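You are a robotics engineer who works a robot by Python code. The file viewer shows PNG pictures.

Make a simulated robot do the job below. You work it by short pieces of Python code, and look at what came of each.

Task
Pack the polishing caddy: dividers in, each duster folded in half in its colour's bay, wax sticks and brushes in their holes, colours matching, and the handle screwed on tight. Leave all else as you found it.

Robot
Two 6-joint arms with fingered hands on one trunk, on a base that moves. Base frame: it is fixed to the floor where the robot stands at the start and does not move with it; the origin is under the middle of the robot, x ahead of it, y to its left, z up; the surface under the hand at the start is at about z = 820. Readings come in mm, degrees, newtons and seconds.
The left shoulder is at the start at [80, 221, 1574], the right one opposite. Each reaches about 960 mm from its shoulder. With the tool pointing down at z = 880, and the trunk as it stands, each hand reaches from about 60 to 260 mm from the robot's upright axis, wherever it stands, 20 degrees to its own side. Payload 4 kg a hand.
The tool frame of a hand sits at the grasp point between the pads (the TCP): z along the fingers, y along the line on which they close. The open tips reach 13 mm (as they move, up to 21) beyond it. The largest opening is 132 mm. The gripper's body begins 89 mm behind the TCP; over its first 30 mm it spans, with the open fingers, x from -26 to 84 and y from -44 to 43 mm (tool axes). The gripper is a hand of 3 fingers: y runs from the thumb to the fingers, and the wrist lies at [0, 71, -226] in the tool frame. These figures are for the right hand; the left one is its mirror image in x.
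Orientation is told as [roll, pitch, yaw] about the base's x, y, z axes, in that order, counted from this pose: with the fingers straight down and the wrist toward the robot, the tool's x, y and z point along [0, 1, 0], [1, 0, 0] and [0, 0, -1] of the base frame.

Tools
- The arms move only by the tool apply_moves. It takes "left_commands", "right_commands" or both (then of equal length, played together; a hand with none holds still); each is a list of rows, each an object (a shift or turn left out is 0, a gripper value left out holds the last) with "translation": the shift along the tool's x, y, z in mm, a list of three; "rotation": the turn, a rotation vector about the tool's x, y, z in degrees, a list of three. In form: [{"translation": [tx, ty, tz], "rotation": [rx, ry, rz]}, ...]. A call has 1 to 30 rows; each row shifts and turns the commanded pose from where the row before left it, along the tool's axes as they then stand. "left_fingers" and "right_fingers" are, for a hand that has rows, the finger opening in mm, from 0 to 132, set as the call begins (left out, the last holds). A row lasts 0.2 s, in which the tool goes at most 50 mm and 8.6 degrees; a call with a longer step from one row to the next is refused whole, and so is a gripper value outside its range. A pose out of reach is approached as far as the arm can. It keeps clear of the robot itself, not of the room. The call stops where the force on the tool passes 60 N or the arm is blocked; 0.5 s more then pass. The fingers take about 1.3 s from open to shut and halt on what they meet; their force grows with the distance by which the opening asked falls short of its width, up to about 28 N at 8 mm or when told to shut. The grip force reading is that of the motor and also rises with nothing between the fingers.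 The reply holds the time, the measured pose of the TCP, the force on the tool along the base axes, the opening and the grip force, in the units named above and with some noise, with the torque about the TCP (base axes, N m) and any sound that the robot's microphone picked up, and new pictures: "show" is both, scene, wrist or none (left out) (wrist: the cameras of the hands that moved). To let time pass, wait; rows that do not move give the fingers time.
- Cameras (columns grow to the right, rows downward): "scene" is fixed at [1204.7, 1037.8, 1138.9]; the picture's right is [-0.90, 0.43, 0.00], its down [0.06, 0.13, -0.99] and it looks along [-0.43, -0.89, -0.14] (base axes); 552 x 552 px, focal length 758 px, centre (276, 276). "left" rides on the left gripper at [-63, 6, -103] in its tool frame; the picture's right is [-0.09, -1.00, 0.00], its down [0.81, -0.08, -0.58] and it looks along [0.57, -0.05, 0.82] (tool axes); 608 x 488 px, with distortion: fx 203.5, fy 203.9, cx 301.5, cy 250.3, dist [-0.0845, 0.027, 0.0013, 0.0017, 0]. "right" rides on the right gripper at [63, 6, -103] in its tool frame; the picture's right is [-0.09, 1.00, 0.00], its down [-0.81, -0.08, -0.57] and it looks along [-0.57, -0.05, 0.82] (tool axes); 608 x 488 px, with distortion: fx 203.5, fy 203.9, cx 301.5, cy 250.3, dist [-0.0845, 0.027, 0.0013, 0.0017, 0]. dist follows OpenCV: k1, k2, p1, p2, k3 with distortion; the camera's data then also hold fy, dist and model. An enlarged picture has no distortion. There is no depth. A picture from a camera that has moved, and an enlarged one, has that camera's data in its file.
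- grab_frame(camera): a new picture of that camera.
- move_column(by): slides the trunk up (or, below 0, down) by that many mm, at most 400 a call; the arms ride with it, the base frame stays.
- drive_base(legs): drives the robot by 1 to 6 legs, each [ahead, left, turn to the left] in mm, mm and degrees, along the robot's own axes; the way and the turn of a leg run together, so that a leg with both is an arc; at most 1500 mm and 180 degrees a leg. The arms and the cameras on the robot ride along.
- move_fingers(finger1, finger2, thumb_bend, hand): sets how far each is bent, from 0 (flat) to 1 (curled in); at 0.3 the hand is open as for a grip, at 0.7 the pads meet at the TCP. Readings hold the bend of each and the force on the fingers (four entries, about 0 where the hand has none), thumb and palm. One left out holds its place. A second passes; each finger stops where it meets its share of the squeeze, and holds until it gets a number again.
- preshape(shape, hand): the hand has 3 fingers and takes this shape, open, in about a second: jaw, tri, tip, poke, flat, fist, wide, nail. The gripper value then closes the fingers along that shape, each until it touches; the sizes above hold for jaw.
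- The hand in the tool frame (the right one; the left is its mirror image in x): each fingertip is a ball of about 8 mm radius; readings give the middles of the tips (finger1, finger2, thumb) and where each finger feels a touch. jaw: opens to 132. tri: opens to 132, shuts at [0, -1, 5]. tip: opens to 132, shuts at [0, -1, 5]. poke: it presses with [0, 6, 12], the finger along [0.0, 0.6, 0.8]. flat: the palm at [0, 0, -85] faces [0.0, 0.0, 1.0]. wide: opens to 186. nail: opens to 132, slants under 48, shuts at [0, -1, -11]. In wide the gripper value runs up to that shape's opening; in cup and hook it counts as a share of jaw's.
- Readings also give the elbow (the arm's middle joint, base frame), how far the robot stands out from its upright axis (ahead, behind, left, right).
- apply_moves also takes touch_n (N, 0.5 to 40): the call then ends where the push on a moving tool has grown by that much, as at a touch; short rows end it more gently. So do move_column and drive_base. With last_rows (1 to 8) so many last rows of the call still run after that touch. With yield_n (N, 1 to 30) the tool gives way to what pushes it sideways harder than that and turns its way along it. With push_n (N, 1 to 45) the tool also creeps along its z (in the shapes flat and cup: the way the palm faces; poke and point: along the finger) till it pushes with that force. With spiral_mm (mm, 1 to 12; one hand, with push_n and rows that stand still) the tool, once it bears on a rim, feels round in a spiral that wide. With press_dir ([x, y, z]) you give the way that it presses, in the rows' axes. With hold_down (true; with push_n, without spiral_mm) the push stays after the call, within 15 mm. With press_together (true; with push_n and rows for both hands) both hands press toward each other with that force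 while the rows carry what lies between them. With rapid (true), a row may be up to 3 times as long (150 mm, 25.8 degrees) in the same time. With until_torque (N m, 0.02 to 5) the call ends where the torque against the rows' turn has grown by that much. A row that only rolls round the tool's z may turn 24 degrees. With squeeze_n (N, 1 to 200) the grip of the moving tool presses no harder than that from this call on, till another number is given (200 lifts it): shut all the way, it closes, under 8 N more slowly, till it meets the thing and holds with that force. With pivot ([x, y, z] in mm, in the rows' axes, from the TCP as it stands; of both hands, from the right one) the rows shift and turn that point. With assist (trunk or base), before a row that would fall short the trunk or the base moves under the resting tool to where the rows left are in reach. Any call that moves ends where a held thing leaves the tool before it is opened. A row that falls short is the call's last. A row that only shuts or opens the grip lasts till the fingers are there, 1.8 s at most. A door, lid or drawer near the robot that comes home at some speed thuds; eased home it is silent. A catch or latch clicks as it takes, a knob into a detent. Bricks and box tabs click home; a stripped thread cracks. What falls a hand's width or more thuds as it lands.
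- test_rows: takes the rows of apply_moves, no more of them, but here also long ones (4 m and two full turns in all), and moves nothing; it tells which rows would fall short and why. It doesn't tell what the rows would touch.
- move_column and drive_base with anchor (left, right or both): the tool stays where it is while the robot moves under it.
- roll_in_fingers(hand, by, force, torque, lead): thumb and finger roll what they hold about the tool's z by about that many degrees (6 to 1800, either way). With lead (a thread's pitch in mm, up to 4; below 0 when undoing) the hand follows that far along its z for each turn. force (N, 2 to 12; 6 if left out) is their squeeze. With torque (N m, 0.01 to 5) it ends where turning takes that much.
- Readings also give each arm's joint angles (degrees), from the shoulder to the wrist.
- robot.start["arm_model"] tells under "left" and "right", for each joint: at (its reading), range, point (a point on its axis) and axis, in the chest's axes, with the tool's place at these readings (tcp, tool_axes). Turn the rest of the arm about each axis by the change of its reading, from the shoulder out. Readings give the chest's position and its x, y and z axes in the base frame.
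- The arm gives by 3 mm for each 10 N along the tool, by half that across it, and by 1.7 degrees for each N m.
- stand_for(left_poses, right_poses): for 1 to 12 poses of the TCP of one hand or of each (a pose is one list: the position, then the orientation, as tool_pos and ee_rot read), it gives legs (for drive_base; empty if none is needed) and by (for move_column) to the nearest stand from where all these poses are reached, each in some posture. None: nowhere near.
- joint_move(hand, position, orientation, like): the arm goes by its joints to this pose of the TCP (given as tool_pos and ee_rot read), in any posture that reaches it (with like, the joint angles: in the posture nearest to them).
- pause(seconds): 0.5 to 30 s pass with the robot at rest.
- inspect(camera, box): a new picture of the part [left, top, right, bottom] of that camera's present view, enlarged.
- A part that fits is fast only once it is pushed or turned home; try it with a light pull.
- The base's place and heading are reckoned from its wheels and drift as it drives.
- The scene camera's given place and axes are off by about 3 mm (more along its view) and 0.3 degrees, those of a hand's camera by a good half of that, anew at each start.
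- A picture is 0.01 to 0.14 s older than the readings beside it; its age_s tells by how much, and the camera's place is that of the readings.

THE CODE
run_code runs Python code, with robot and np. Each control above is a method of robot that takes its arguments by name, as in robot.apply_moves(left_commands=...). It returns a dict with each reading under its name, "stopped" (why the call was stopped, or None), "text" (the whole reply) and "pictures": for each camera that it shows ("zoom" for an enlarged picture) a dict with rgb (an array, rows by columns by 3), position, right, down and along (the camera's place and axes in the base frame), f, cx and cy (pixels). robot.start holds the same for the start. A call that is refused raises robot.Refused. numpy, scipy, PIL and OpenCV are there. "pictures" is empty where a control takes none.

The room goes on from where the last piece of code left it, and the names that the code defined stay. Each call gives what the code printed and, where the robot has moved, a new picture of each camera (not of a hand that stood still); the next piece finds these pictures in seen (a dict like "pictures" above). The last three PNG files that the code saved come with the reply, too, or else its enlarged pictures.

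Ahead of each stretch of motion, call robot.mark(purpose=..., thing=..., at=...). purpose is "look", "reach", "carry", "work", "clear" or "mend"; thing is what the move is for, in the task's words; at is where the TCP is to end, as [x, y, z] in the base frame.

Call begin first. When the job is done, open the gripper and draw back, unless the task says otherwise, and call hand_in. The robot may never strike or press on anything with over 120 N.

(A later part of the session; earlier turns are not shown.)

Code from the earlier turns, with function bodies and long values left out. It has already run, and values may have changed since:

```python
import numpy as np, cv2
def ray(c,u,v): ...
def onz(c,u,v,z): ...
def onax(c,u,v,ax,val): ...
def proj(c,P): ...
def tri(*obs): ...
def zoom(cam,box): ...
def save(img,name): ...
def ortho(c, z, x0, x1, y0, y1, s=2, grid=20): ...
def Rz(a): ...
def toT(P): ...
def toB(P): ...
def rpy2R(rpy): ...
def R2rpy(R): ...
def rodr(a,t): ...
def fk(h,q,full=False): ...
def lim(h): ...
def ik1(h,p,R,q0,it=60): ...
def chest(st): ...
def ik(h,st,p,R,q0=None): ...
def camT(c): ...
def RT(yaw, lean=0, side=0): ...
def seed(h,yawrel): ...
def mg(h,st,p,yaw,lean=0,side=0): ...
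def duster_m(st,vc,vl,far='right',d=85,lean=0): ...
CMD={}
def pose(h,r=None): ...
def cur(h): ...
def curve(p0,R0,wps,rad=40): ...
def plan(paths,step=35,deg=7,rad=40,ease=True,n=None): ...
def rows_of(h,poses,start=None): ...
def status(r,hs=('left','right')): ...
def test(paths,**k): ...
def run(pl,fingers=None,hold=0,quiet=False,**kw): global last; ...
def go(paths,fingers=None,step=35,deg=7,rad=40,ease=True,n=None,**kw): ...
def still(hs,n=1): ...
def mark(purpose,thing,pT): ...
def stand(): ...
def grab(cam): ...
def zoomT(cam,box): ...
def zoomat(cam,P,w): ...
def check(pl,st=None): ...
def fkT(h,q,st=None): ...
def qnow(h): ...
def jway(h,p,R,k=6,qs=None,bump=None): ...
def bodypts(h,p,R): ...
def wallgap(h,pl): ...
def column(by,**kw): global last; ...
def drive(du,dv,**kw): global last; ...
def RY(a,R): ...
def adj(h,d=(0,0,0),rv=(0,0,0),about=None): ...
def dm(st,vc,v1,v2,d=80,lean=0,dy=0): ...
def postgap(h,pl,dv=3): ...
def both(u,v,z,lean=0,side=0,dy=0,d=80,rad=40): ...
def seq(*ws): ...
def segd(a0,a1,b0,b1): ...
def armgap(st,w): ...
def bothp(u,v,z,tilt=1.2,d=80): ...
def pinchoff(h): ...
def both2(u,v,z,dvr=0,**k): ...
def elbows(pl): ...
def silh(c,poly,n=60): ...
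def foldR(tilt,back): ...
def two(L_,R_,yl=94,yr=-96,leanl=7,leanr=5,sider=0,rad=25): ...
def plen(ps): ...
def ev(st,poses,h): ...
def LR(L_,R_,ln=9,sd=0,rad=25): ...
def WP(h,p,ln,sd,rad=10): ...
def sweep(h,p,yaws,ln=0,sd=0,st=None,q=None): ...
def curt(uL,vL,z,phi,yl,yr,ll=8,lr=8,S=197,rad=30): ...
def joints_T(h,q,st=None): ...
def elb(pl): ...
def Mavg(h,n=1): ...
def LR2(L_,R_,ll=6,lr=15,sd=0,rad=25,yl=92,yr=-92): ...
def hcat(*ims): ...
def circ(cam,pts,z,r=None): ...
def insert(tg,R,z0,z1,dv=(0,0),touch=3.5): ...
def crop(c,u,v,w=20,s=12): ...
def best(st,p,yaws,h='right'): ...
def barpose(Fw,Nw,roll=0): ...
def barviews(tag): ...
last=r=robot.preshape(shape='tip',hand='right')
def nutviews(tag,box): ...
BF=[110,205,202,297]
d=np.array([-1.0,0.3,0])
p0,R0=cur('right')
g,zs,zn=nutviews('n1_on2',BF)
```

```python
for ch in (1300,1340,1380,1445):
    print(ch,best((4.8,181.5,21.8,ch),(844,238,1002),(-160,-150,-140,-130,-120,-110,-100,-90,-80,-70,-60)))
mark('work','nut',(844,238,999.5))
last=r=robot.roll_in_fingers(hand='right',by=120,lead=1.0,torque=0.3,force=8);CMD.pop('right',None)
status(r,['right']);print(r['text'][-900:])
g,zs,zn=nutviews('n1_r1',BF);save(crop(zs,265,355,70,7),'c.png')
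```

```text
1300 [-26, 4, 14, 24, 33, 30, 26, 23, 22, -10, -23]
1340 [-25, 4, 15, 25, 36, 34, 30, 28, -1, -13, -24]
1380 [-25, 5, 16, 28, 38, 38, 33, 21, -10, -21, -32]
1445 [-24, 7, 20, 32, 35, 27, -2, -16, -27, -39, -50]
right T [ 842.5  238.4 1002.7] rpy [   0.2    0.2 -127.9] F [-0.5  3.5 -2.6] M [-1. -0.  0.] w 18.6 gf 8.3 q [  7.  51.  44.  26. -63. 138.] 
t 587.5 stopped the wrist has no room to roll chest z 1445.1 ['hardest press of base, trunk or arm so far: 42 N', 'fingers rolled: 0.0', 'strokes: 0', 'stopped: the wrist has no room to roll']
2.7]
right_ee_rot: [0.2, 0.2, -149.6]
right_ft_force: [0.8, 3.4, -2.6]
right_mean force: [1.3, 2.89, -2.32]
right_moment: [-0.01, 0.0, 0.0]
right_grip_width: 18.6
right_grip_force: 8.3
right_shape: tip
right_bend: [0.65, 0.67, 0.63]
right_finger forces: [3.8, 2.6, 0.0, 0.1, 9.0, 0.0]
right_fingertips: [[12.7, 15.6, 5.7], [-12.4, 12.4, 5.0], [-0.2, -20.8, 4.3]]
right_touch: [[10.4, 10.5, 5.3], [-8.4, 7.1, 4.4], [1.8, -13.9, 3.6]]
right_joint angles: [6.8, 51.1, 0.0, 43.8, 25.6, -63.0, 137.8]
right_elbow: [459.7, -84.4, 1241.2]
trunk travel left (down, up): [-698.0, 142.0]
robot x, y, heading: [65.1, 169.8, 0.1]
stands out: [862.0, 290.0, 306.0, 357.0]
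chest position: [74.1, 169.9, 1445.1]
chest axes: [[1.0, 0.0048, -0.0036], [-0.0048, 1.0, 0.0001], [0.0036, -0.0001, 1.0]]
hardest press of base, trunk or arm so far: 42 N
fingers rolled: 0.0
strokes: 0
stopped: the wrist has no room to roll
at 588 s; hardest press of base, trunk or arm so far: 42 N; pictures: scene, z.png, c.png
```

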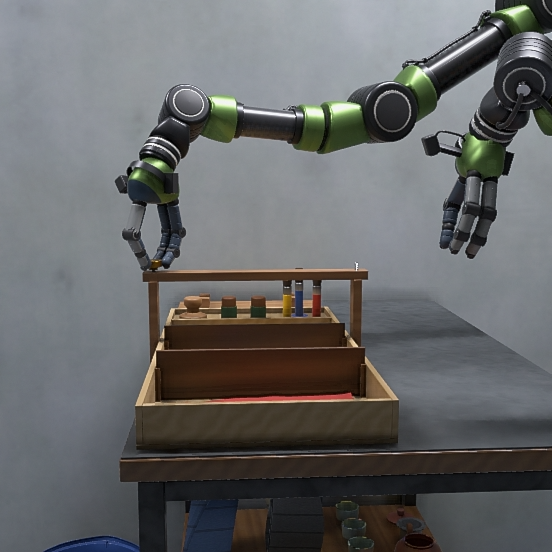

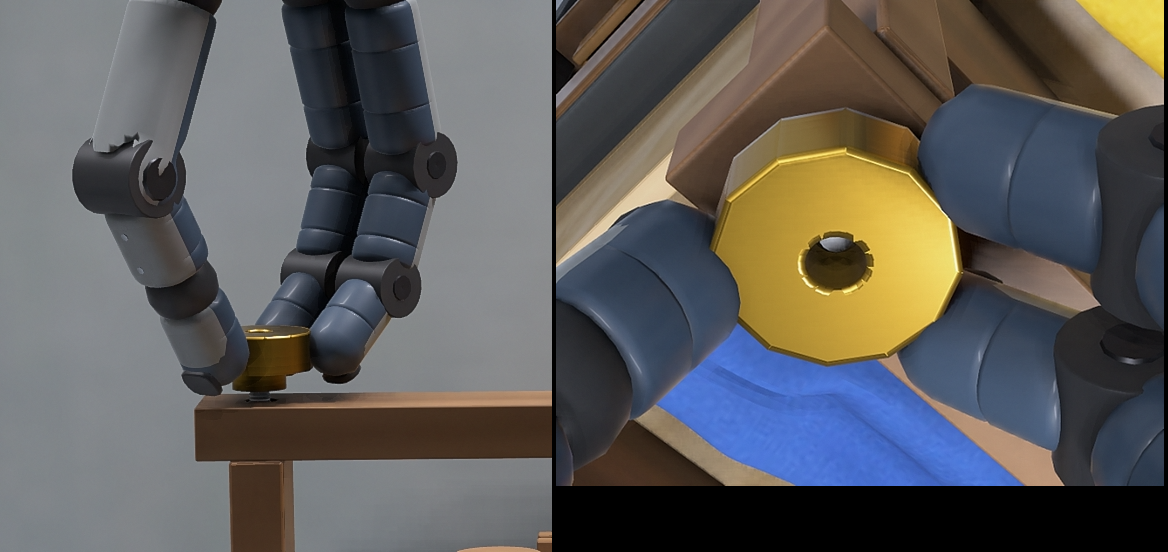

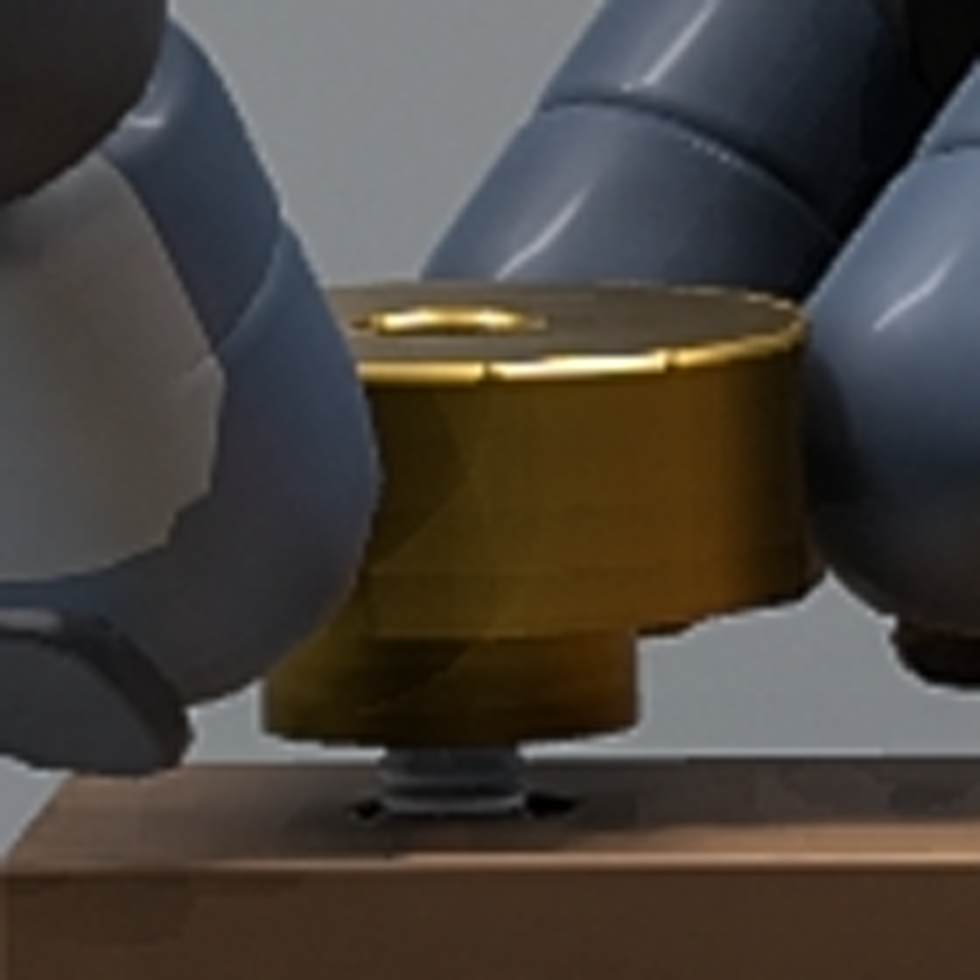

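```python
def yrange(h,st,p,y0,mmin=4):
    q0,e,m=ik(h,st,np.array(p,float),RT(y0,0,0),qnow(h))
    if e>1 or m<mmin: return None
    out=[]
    for s in (-5,5):
        q=q0;y=y0
        while abs(y-y0)<330:
            q2,e,m=ik(h,st,np.array(p,float),RT(y+s,0,0),q)
            if e>1 or m<mmin: break
            q=q2;y+=s
        out.append(y)
    return out
for vb in (181,260,340,420):
    for ch in (1260,1320,1380,1440):
        print(vb,ch,[yrange('right',(ub,vb,21.8,ch),(844,238,1001),-125) for ub in (4.8,45,85)])
print('near')
for vb in (60,120,181,260):
    for ch in (1445,1510,1575):
        print(vb,ch,yrange('right',(4.8,vb,21.8,ch),(527,232,1001),-110),yrange('left',(4.8,vb,21.8,ch),(527,232,1001),90))
```

```text
181 1260 [[-145, -75], [-145, -70], [-140, -85]]
181 1320 [[-145, -80], [-145, -45], [-145, -75]]
181 1380 [[-150, -90], [-145, -55], [-145, -60]]
181 1440 [[-150, -100], [-150, -70], [-145, -35]]
260 1260 [[-150, -65], [-150, -85], [-150, -100]]
260 1320 [[-155, -70], [-150, -75], [-150, -85]]
260 1380 [[-155, -80], [-155, -60], [-150, -75]]
260 1440 [[-155, -90], [-155, -55], [-150, -60]]
340 1260 [[-160, -80], [-155, -100], [-155, -110]]
340 1320 [[-160, -65], [-160, -90], [-155, -100]]
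340 1380 [[-160, -75], [-160, -75], [-160, -85]]
340 1440 [[-160, -85], [-160, -50], [-160, -75]]
420 1260 [[-165, -90], [-165, -105], [-165, -120]]
420 1320 [[-165, -65], [-165, -95], [-165, -105]]
420 1380 [[-165, -75], [-165, -85], [-165, -95]]
420 1440 [[-170, -90], [-165, -55], [-165, -85]]
near
60 1445 [-120, -55] [85, 160]
60 1510 [-125, -40] [75, 160]
60 1575 [-125, -25] [55, 160]
120 1445 [-125, -65] [80, 155]
120 1510 [-130, -50] [65, 155]
120 1575 [-130, -35] [45, 155]
181 1445 [-135, -75] [70, 145]
181 1510 [-135, -60] [55, 150]
181 1575 [-135, -45] [20, 150]
260 1445 [-145, -85] [55, 140]
260 1510 [-145, -75] [40, 140]
260 1575 [-145, -60] [35, 140]
at 588 s; hardest press of base, trunk or arm so far: 42 N; pictures: none, as the robot has not moved
```

```python
for ch in (1270,1290,1310,1330):
    s_=(4.8,181.5,21.8,ch);print(ch,best(s_,(844,238,1001),(-152,-148,-144,-85,-80,-76,-72,-68)))
s_=(4.8,181.5,21.8,1300)
for y in (-145,-110,-78):
    q,e,m=ik('right',s_,np.array([844,238,1001.]),RT(y,0,0),qnow('right'));print(y,q.round(),[np.round(j).tolist() for j in joints_T('right',q)[2:5]])
```

```text
1270 [1, 5, 9, 20, 19, 17, -4, -11]
1290 [1, 5, 9, 21, 21, 10, -5, -13]
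1310 [2, 6, 10, 23, 20, -2, -8, -14]
1330 [2, 6, 10, 25, 10, -5, -12, -14]
-145 [  5.  54.  61.  12. -77. 163.] [[468.0, 103.0, 1260.0], [578.0, 136.0, 1272.0], [779.0, 198.0, 1372.0]]
-110 [  8.  60.  50.  32. -85. 129.] [[488.0, 91.0, 1292.0], [600.0, 119.0, 1293.0], [813.0, 172.0, 1372.0]]
-78 [  9.  75.  19.  40. -92.  93.] [[517.0, 91.0, 1387.0], [626.0, 117.0, 1356.0], [852.0, 169.0, 1372.0]]
at 588 s; hardest press of base, trunk or arm so far: 42 N; pictures: none, as the robot has not moved
```

```python
p0,R0=pose('right')
mark('work','nut',(844,238,1002.5))
r=run({'right':[(np.array([843.5,238.6,1002.8]),RT(-128,0,0))]*2},fingers={'right':31})
r=column(-145,anchor='right')
print([l for l in r['text'].split('\n') if 'allow' in l],last['right_fingertips'])
g,zs,zn=nutviews('n1_r2',BF)
```

```text
right T [ 843.8  237.4 1003.4] rpy [   0.5   -0.2 -127.9] F [0.9 0.2 0.5] M [2. 2. 3.] w 30.8 gf 0.1 q [  7.  52.  43.  25. -63. 138.]  err [ 0.3 -1.2  0.6] [-0.5 -0.3  0.1]
t 588.7 stopped None chest z 1444.9 ["right joints allow a turn about the tool's z of: [20.0, -20.0]", 'hardest press of base, trunk or arm so far: 42 N']
left T [420.2 406.2 900.1] rpy [-14.9   0.5  91.9] F [ 0.2 -0.3 -1.6] M [-1.  1.  0.] w 57.4 gf 0.1 q [ -13.    6.  123.   46. -112.  102.] 
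right T [ 843.5  237.4 1003.8] rpy [   0.4   -0.3 -127.9] F [ 0.2 -0.   0. ] M [ 1. -2. -1.] w 30.8 gf 0.0 q [  7.  57.  58.  22. -81. 146.]  err [-0.  -1.2  1. ] [-0.5 -0.1  0.1]
t 591.4 stopped None chest z 1300.0 ['hardest press of base, trunk or arm so far: 42 N']
[] [[12.1, 22.8, 5.5], [-11.5, 24.4, 4.9], [0.3, -23.4, 3.9]]
at 591 s; hardest press of base, trunk or arm so far: 42 N; pictures: scene, right, left, z.png
```

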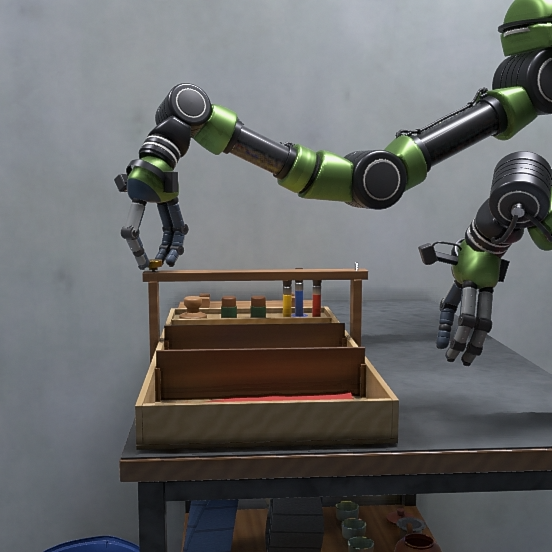

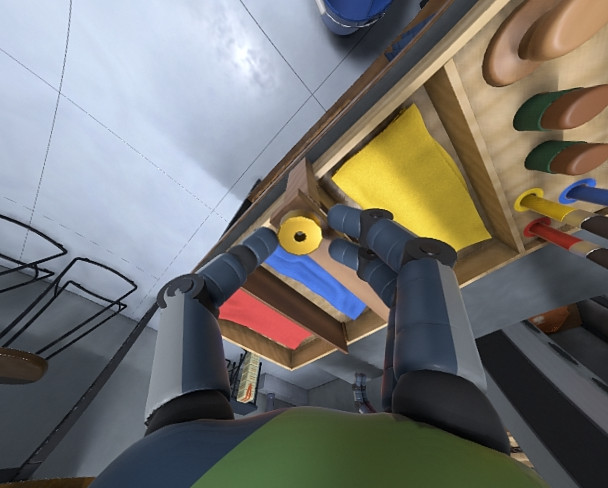

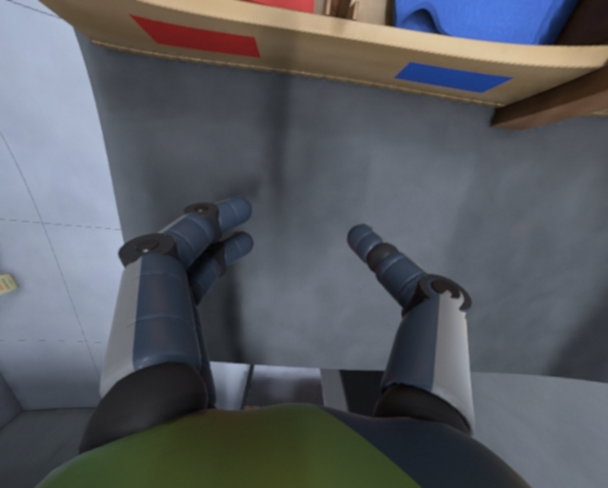

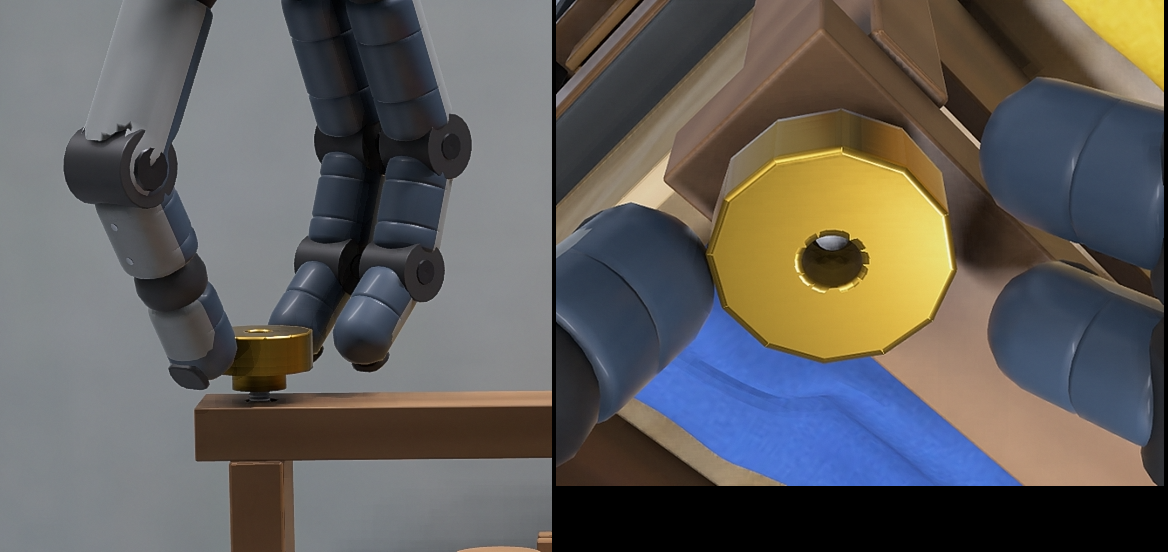

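```python
p,R=pose('right')
NT,e=tri((zs,258,331),(zn,276,261));print('nut top',NT.round(1),e.round(1),'tool',(R.T@(NT-p)).round(1))
for z in (1000,1001,1002): print(z,onz(zn,276,261,z).round(1),np.linalg.norm(onz(zn,152,255,z)-onz(zn,401,267,z)).round(1))
rows=[{'rotation':[0,0,a]} for a in (22,)]
print(robot.test_rows(right_commands=[{'rotation':[0,0,20]}])['text'][:300])
print(robot.test_rows(right_commands=[{'rotation':[0,0,-50]}])['text'][:300])
```

```text
nut top [ 844.4  239.3 1001.2] [0.7 0.7] tool [-0.5 -2.1  2.6]
1000 [ 843.1  239.9 1000. ] 28.4
1001 [ 843.5  239.4 1001. ] 28.1
1002 [ 843.9  239.  1002. ] 27.9
every row is in reach
right fingertips at the last pose, as now bent (base frame): [[852.0, -106.0, 999.0], [847.0, -83.0, 999.0], [896.0, -86.0, 1000.0]]
every row is in reach
right fingertips at the last pose, as now bent (base frame): [[881.0, -115.0, 999.0], [857.0, -112.0, 999.0], [877.0, -67.0, 1000.0]]
at 591 s; hardest press of base, trunk or arm so far: 42 N; pictures: scene
```

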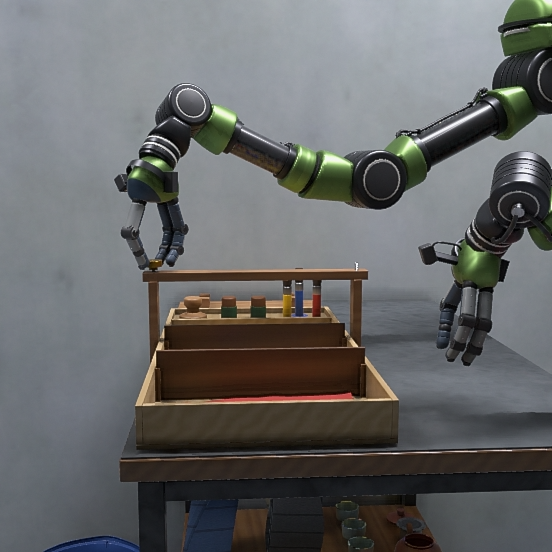

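```python
C1=np.array([844.0,239.4,1002.3])
mark('work','nut',C1-[0,0,3])
r=go({'right':[(C1+[0,0,0],RT(-120,0,0),2),(C1,RT(-82,0,0))]},deg=8)
g,zs,zn=nutviews('n1_r3',BF)
p,R=pose('right');print((R.T@(C1-p)).round(1))
t0=last['time_s']
last=r=robot.roll_in_fingers(hand='right',by=200,lead=1.0,torque=0.3,force=8);CMD.pop('right',None)
status(r,['right']);print(r['text'][-200:],last['time_s']-t0)
a=hcat(zs['rgb'],zn['rgb']);save(a,'a.png')
g,zs,zn=nutviews('n1_r4',BF);save(crop(zs,265,355,70,7),'c.png')
```

```text
right T [ 845.6  239.6 1003.7] rpy [  0.1  -0.4 -82.2] F [-0.1 -0.7 -0.5] M [2. 1. 2.] w 30.8 gf 0.0 q [  9.  71.  28.  40. -94. 100.]  err [1.6 0.2 1.4] [-0.4 -0.2 -0.2]
t 593.5 stopped None chest z 1300.0 ["right joints allow a turn about the tool's z of: [70.0, 0.0]", 'hardest press of base, trunk or arm so far: 42 N']
[-1.6  0.   1.4]
right T [ 846.7  240.3 1002.3] rpy [   0.4    0.4 -121.7] F [-0.  -0.2 -0.2] M [-1. -2.  0.] w 27.5 gf 0.1 q [  7.  58.  55.  26. -82. 140.] 
t 653.6 stopped None chest z 1300.0 ['hardest press of base, trunk or arm so far: 42 N', 'fingers rolled: 200.0', 'strokes: 8']
t position: [73.3, 168.9, 1300.0]
chest axes: [[1.0, 0.0048, -0.0032], [-0.0048, 1.0, 0.0004], [0.0032, -0.0004, 1.0]]
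hardest press of base, trunk or arm so far: 42 N
fingers rolled: 200.0
strokes: 8 60.10000000000002
at 654 s; hardest press of base, trunk or arm so far: 42 N; pictures: scene, right, a.png, z.png, c.png
```

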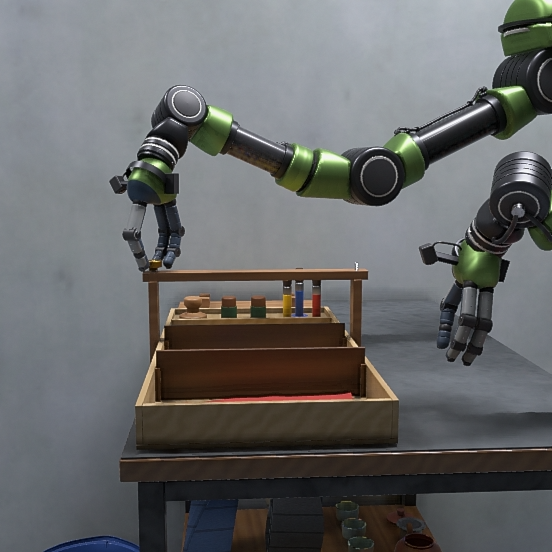

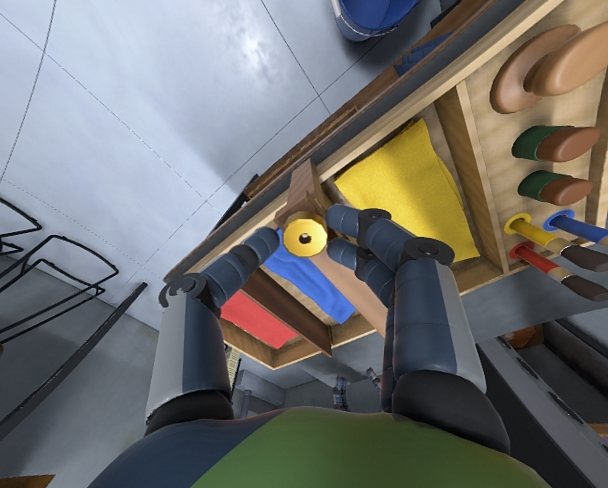

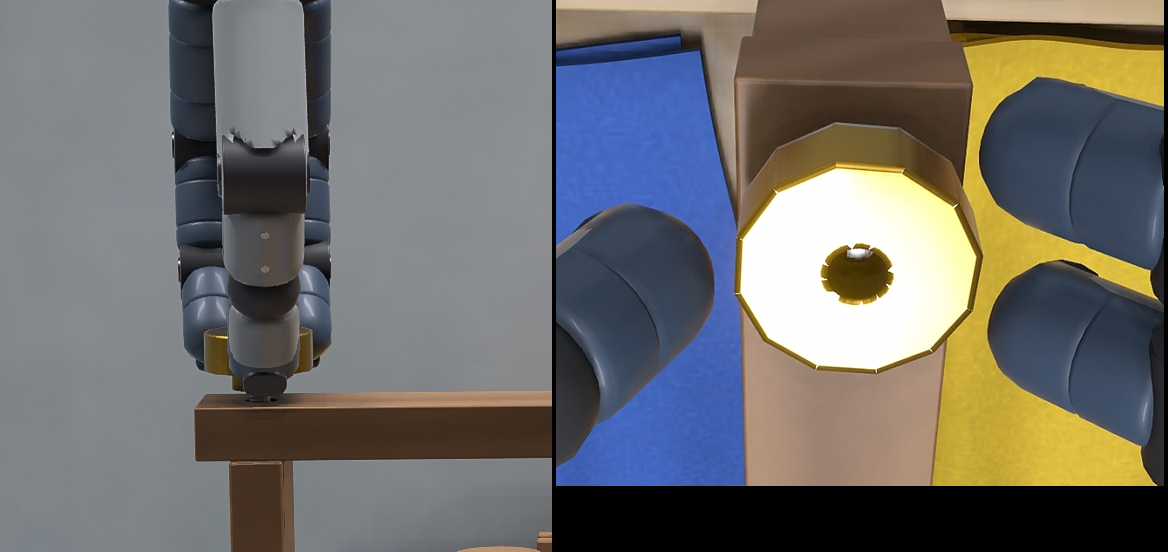

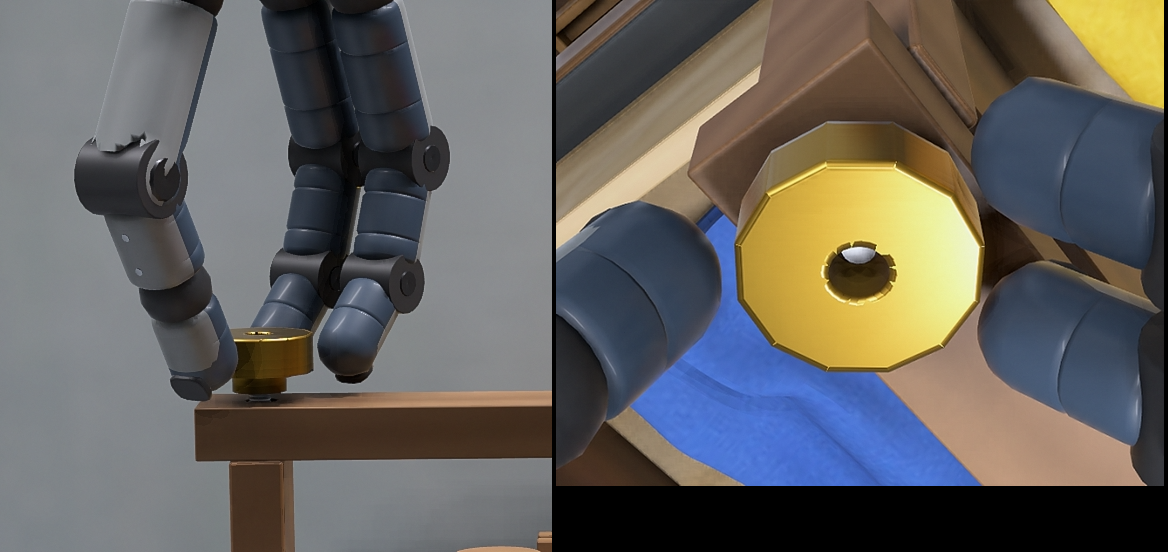

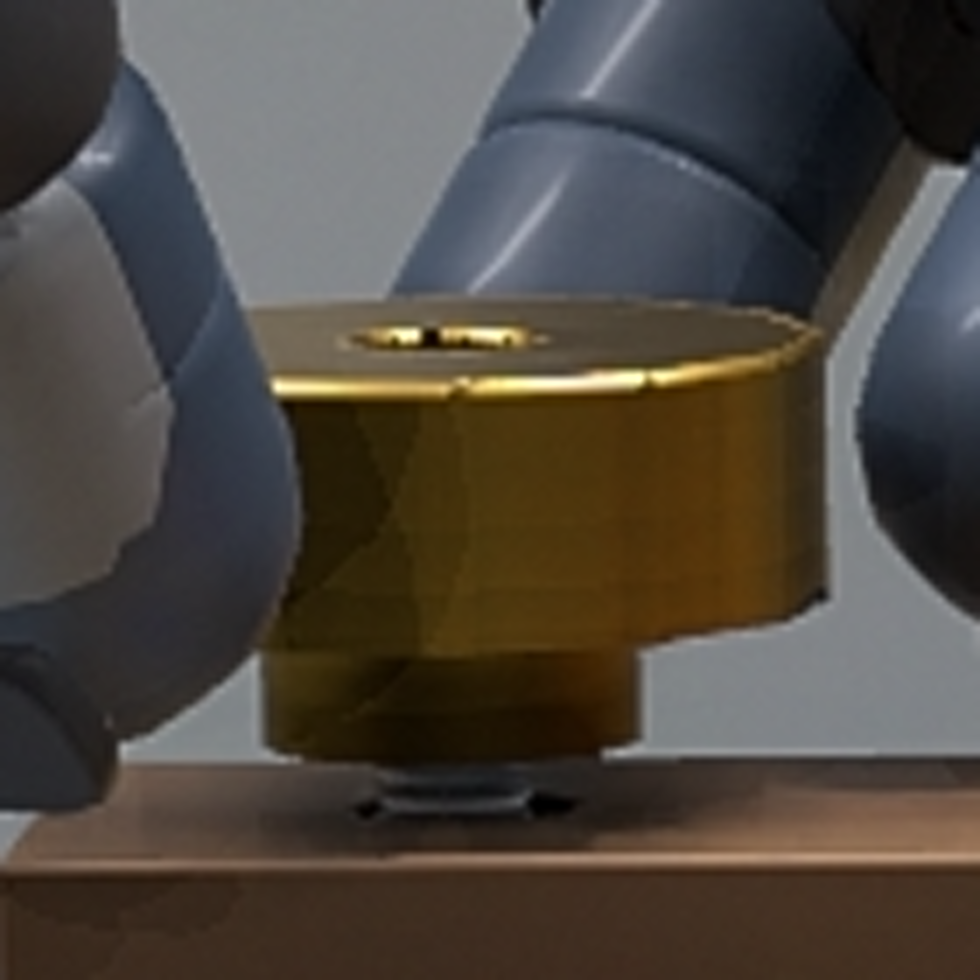

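```python
def turnrows(C,ya,yb,dz=0,step=11):
    n=int(np.ceil(abs(yb-ya)/step));f=np.arange(1,n+1)/n
    return [(C+[0,0,dz*x],RT(ya+(yb-ya)*x,0,0)) for x in f]
def yawof(R): return np.degrees(np.arctan2(R[1,1],R[0,1]))
def stroke(h,C,ya,yb,sq=10,tq=0.15,wopen=31,step=8.4,back=True):
    p,R=cur(h);y=yawof(R)
    if back:
        n=max(2,int(np.ceil(abs(ya-y)/8.4)));f=np.arange(1,n+1)/n
        rows=[(p,R)]*(1 if last[h+'_grip_width']<wopen-4 else 0)+[(p+(C-p)*min(1,2*x),RT(y+(ya-y)*x,0,0)) for x in f]
        r=run({h:rows},fingers={h:wopen},quiet=True)
        if r['stopped']: print('back stopped',r['stopped']);return r
    pa=pose(h)[0];ta=last['time_s']
    r=run({h:[cur(h)]+turnrows(C,ya,yb,-abs(yb-ya)/360,step)},fingers={h:0},squeeze_n=sq,until_torque=tq,quiet=True)
    p,R=pose(h)
    print('t %.1f/%.1f'%(ta,r['time_s']),'start',pa.round(1),'end',p.round(1),'yaw %.1f'%yawof(R),'F',np.round(toT(r[h+'_ft_force']),1),'Mz',r[h+'_moment'][2],'w',r[h+'_grip_width'],r[h+'_finger forces'],r['stopped'])
    return r
print(yawof(pose('right')[1]))
C=np.array([843.6,239.3,1001.2])
mark('work','nut',(844,239,999))
for i in range(2):
    r=stroke('right',C,-82,-148)
    C=C-[0,0,66/360]
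    if r['stopped']:break
g,zs,zn=nutviews('n1_r5',BF);save(crop(zs,265,355,70,7),'c.png')
```

```text
-121.70000000000002
t 655.1/657.9 start [ 844.1  237.1 1000.9] end [ 844.8  239.9 1002.1] yaw -147.8 F [4.4 4.3 0. ] Mz 0.02 w 18.2 [4.8, 2.8, 0.0, 0.0, 12.2, 0.0] None
t 661.5/664.3 start [ 842.3  238.7 1001.9] end [ 843.7  240.4 1000.5] yaw -148.1 F [3.9 4.6 0. ] Mz 0.05 w 20.5 [3.7, 2.4, 0.0, 0.0, 11.3, 0.0] None
at 664 s; hardest press of base, trunk or arm so far: 42 N; pictures: scene, right, z.png, c.png
```

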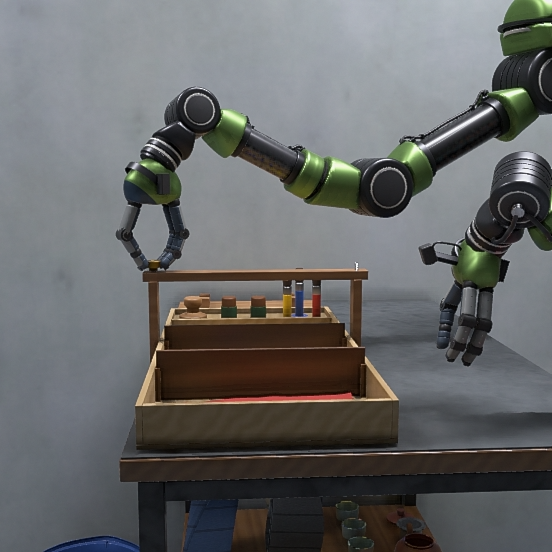

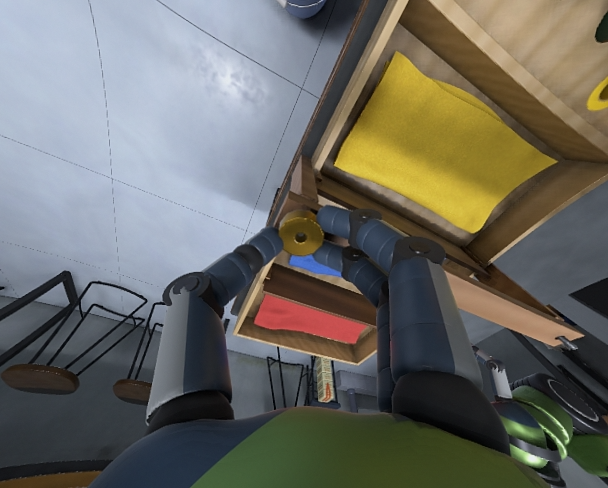

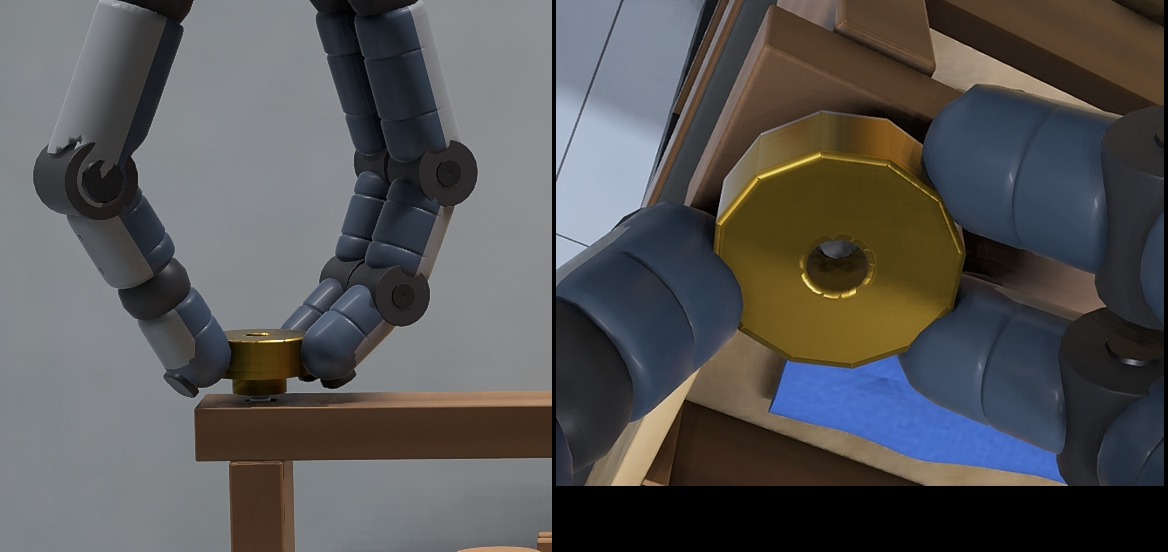

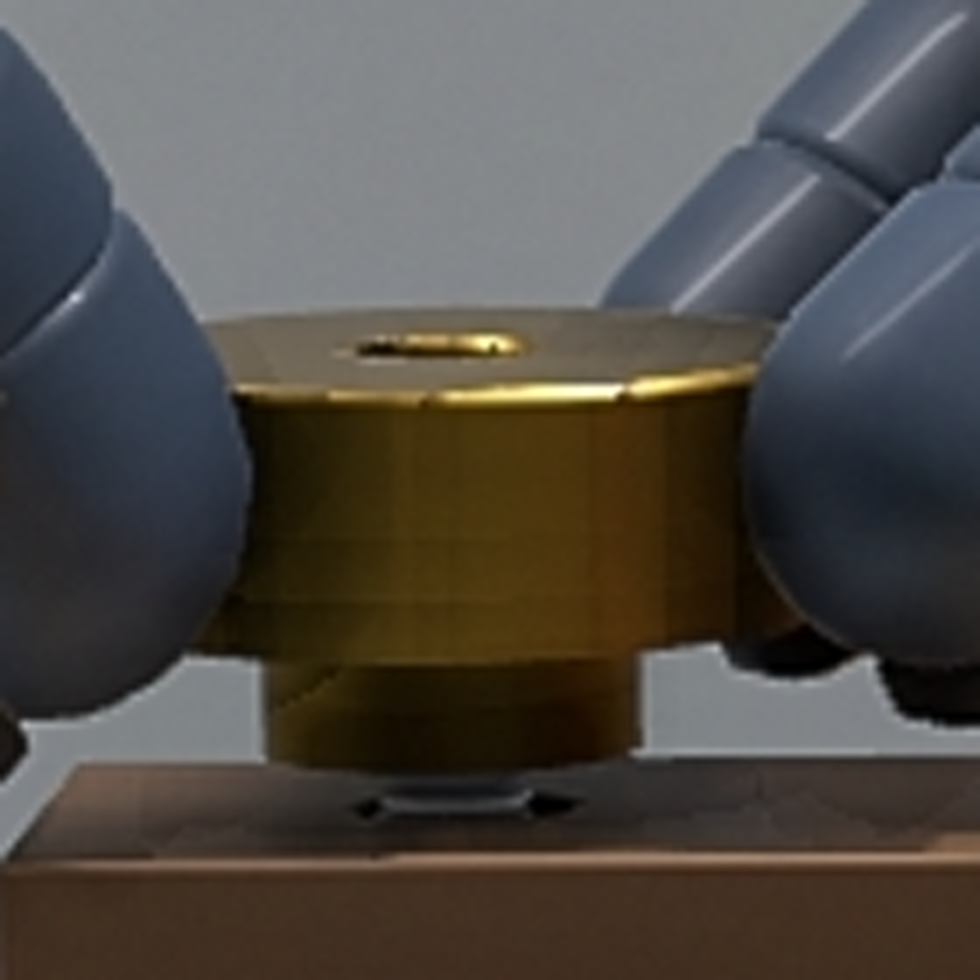

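```python
def npose(C,y,off=1.5):
    R=RT(y,0,0);return (np.array(C,float)-off*R[:,1],R)
def stroke(h,C,ya,yb,sq=10,tq=0.15,wopen=32,step=8.4,back=True,off=1.5):
    p,R=cur(h);y=yawof(R)
    if back:
        sg=np.sign(ya-y);n=max(1,int(np.ceil((abs(ya-y)-3)/8.4)))
        ys=[y+0.4*sg,y+3*sg]+list(y+3*sg+(ya-y-3*sg)*np.arange(1,n+1)/n)
        d=p-npose(C,y,off)[0]
        rows=[(npose(C,yy,off)[0]+d*max(0,1-(i+1)/3),RT(yy,0,0)) for i,yy in enumerate(ys)]
        r=run({h:rows},fingers={h:wopen},quiet=True)
        if r['stopped']: print('back stopped',r['stopped']);return r
    else: ya=y
    pa=pose(h)[0];ta=last['time_s'];Fa=np.linalg.norm(last[h+'_ft_force'])
    n=int(np.ceil(abs(yb-ya)/step));f=np.arange(1,n+1)/n
    rows=[cur(h)]+[npose(C-[0,0,abs(yb-ya)/360*x],ya+(yb-ya)*x,off) for x in f]
    r=run({h:rows},fingers={h:0},squeeze_n=sq,until_torque=tq,quiet=True)
    p,R=pose(h)
    print('t %.1f/%.1f'%(ta,r['time_s']),'start',pa.round(1),'F %.1f'%Fa,'end',p.round(1),'yaw %.1f'%yawof(R),'F',np.round(toT(r[h+'_ft_force']),1),'Mz',r[h+'_moment'][2],'w',r[h+'_grip_width'],r[h+'_finger forces'],r['stopped'],[l for l in r['text'].split('\n') if 'sound' in l or 'heard' in l])
    return r
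for i in range(4):
    r=stroke('right',C,-82,-148)
    C=C-[0,0,66/360]
    if r['stopped'] or abs(r['right_moment'][2])>0.12:break
g,zs,zn=nutviews('n1_r6',BF);save(crop(zs,265,355,70,7),'c.png')
```

```text
t 668.8/671.8 start [ 843.8  241.1 1000. ] F 1.3 end [ 845.1  241.8 1000. ] yaw -148.2 F [ 6.1  2.6 -0.8] Mz 0.01 w 19.7 [5.9, 2.2, 0.1, 0.0, 11.6, 0.1] None []
t 675.2/678.5 start [ 843.   240.5 1000.9] F 1.5 end [ 844.5  242.1 1001.7] yaw -147.7 F [ 5.4  3.3 -0.1] Mz 0.05 w 19.4 [3.2, 3.0, 0.1, 0.1, 10.3, 0.1] None []
t 681.3/684.1 start [ 842.7  241.2 1000.8] F 0.6 end [ 844.   243.  1001.3] yaw -147.6 F [ 4.8  3.7 -0.3] Mz 0.07 w 17.5 [3.8, 1.5, 0.0, 0.0, 11.9, 0.0] None []
t 687.0/690.1 start [ 841.7  239.8 1001.7] F 1.1 end [ 844.4  242.6 1001.6] yaw -147.8 F [6.  3.  0.2] Mz 0.05 w 19.5 [4.2, 2.2, 0.0, 0.0, 10.8, 0.1] None []
at 690 s; hardest press of base, trunk or arm so far: 42 N; pictures: scene, z.png, c.png
```

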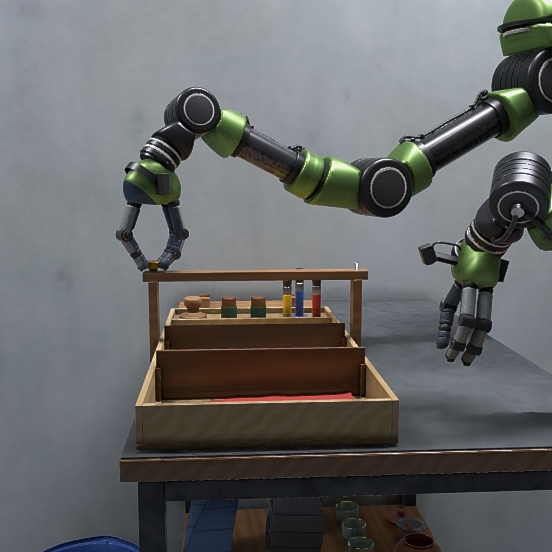

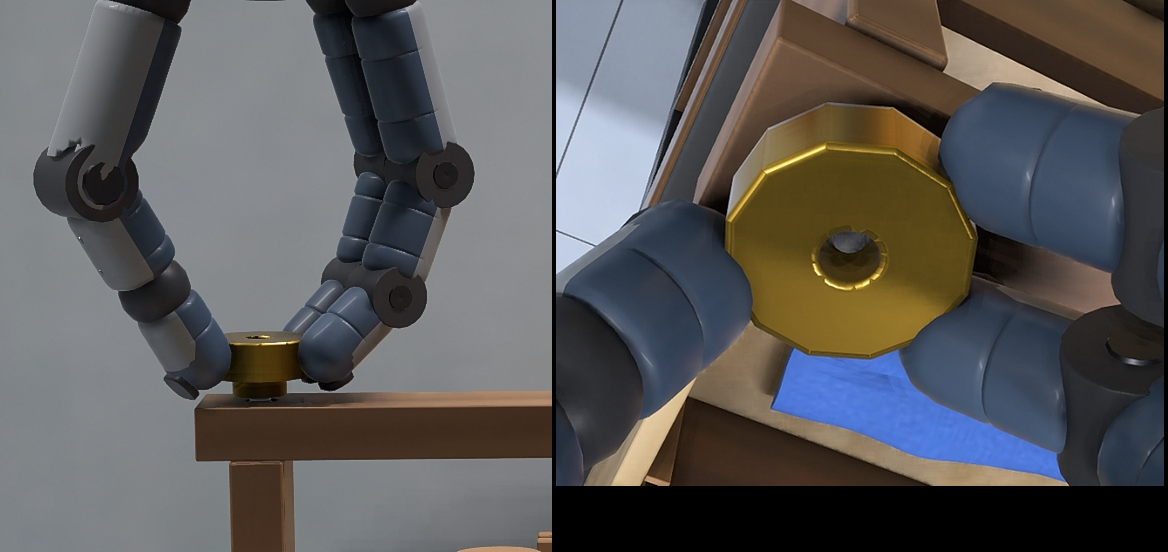

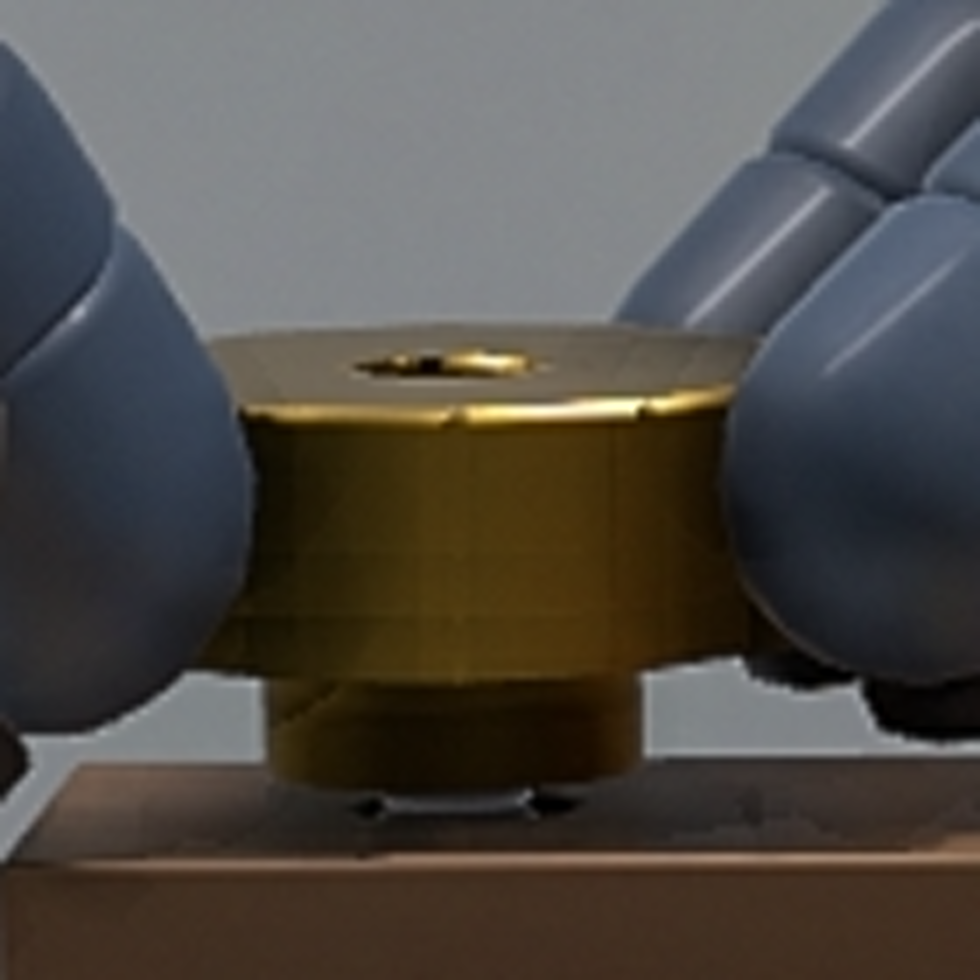

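```python
C=C+[0.3,-0.5,0]
for i in range(8):
    r=stroke('right',C,-82,-148,tq=0.15,off=1.2)
    C=C-[0,0,66/360]
    if r['stopped'] or abs(r['right_moment'][2])>0.12:break
g,zs,zn=nutviews('n1_r7',BF);save(crop(zs,265,355,70,7),'c.png')
```

```text
t 693.5/696.6 start [ 841.8  239.2 1001.4] F 0.8 end [ 844.2  242.  1000. ] yaw -147.8 F [ 4.1  4.5 -0.4] Mz 0.04 w 18.2 [5.1, 2.7, 0.0, 0.1, 11.8, 0.0] None []
t 700.3/703.5 start [ 842.2  241.5 1001.7] F 1.1 end [ 843.7  243.  1001.6] yaw -147.7 F [ 4.   2.8 -0.5] Mz 0.04 w 18.3 [3.7, 1.9, 0.0, 0.0, 10.3, 0.1] None []
t 706.4/709.2 start [ 842.4  240.5 1000.6] F 1.0 end [ 845.4  241.3 1001.6] yaw -147.8 F [ 6.6  2.5 -0.1] Mz 0.07 w 18.9 [4.7, 2.1, 0.0, 0.0, 12.1, 0.0] None []
t 712.5/715.5 start [ 843.6  241.8 1001.1] F 1.3 end [ 845.   242.2 1002. ] yaw -147.6 F [4.8 1.6 0.4] Mz 0.03 w 18.8 [5.5, 2.1, 0.1, 0.1, 9.5, 0.0] None []
t 718.5/721.7 start [ 843.3  240.8 1001.3] F 1.0 end [ 844.7  244.4 1000.8] yaw -147.6 F [ 4.2  4.6 -0.4] Mz 0.07 w 18.7 [4.1, 1.4, 0.1, 0.0, 10.4, 0.0] None []
t 724.6/727.6 start [ 843.4  240.8 1001.2] F 1.2 end [ 844.2  243.9 1000.2] yaw -147.8 F [ 3.8  4.  -0.1] Mz 0.06 w 19.9 [3.4, 1.9, 0.0, 0.1, 10.3, 0.0] None []
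t 730.6/733.8 start [ 843.6  241.7 1002.5] F 0.9 end [ 845.3  241.2 1000.6] yaw -148.0 F [ 9.1  0.2 -0.8] Mz 0.03 w 18.7 [5.3, 2.0, 0.1, 0.0, 12.3, 0.1] None []
t 737.2/740.5 start [ 844.3  242.9 1002.9] F 0.6 end [ 845.3  243.8 1000.5] yaw -147.8 F [ 8.5  3.4 -0.3] Mz 0.08 w 21.8 [3.7, 1.0, 0.1, 0.0, 10.7, 0.0] None []
at 740 s; hardest press of base, trunk or arm so far: 42 N; pictures: scene, z.png, c.png
```

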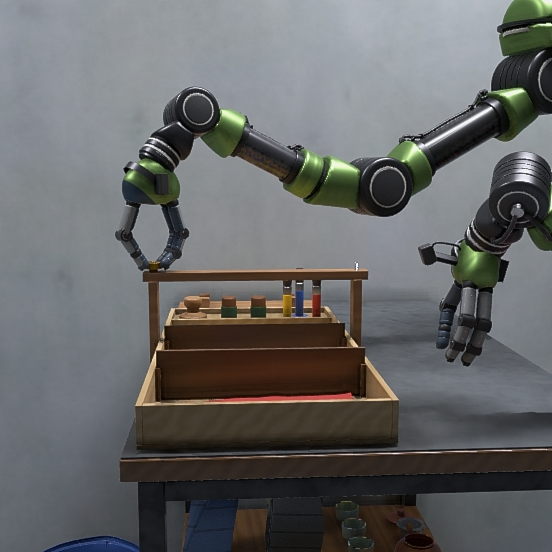

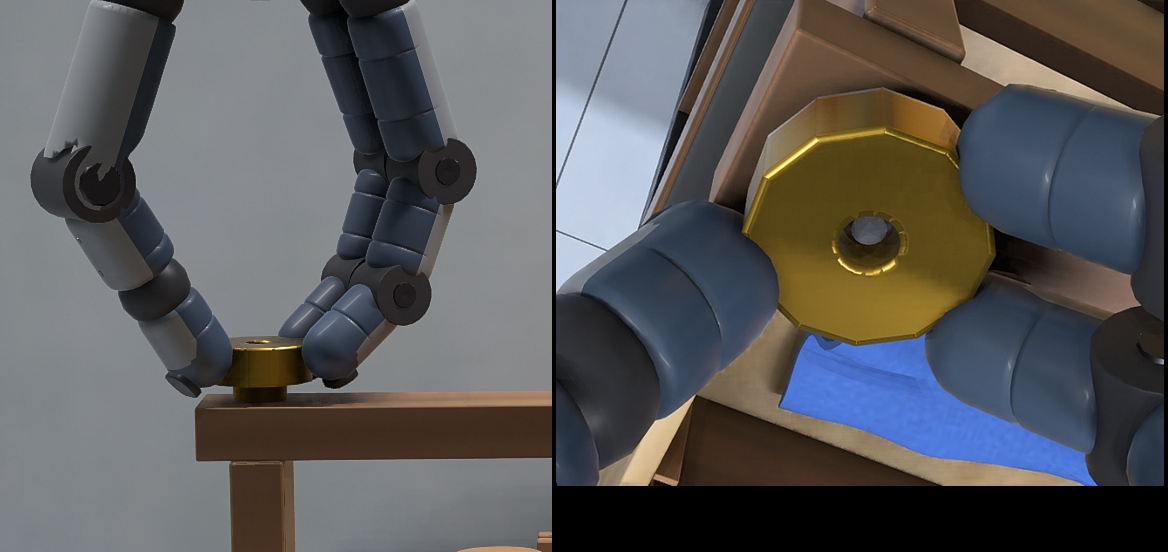

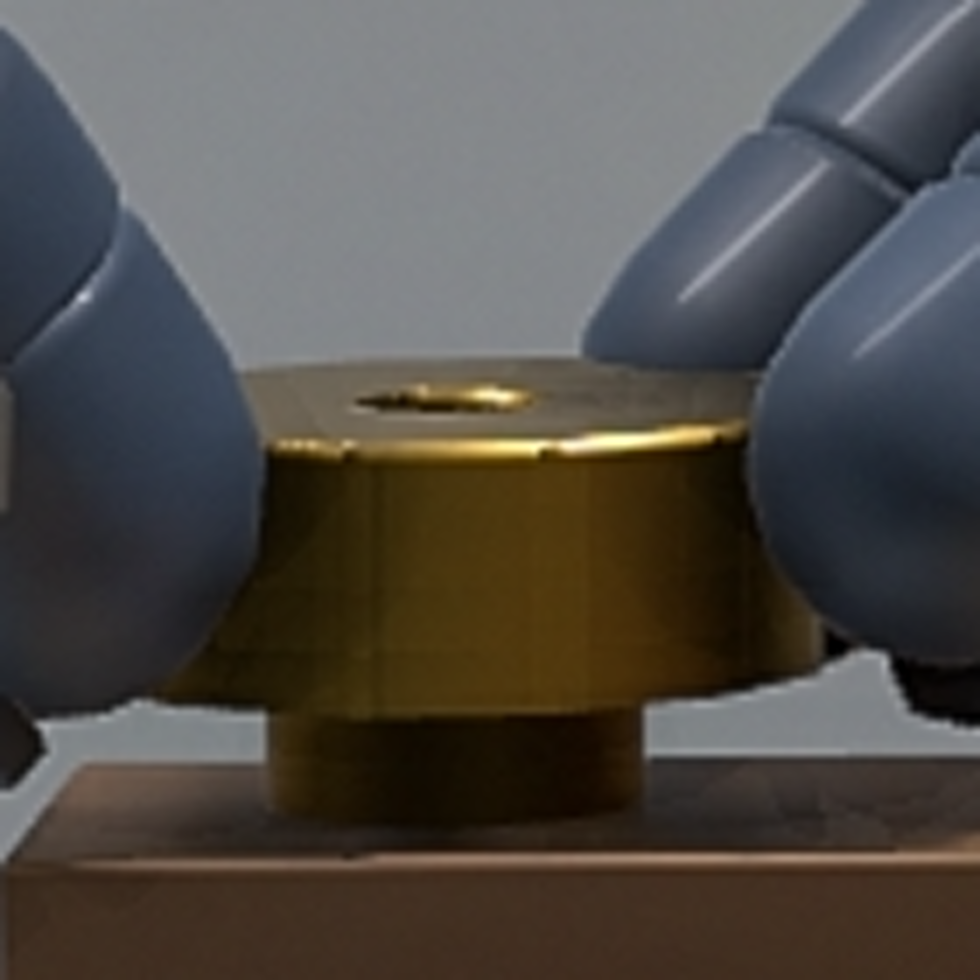

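```python
p,R=pose('right')
NT,e=tri((zs,258,342),(zn,314,243));print('nut top',NT.round(1),e.round(1),'tool',(R.T@(NT-p)).round(1), 'CMD',CMD.get('right',[0])[0])
def windback(h,C,ya,off=1.2,wopen=32):
    CMD.pop(h,None)
    p,R=cur(h);y=yawof(R)
    sg=np.sign(ya-y);n=max(1,int(np.ceil((abs(ya-y)-3)/8.4)))
    ys=[y+0.4*sg,y+3*sg]+list(y+3*sg+(ya-y-3*sg)*np.arange(1,n+1)/n)
    d=p-npose(C,y,off)[0]
    rows=[(npose(C,yy,off)[0]+d*max(0,1-(i+1)/4),RT(yy,0,0)) for i,yy in enumerate(ys)]
    return run({h:rows},fingers={h:wopen})
C=np.array([844.0,239.3,999.2])
r=windback('right',C,-88)
g,zs,zn=nutviews('n1_r8',BF)
```

```text
nut top [844.7 240.3 998.3] [0.4 0.4] tool [2.6 2.5 2.2] CMD [844.9 239.4 998.6]
right T [ 842.   237.2 1001.3] rpy [ -0.2  -0.3 -88. ] F [0.3 0.4 0.7] M [0. 0. 0.] w 29.7 gf 0.1 q [  9.  67.  36.  39. -93. 107.]  err [-2.  -3.3  2.1] [-0.3  0.2 -0. ]
t 742.9 stopped None chest z 1301.0 ["right joints allow a turn about the tool's z of: [60.0, -10.0]", 'hardest press of base, trunk or arm so far: 42 N']
at 743 s; hardest press of base, trunk or arm so far: 42 N; pictures: scene, right, z.png
```

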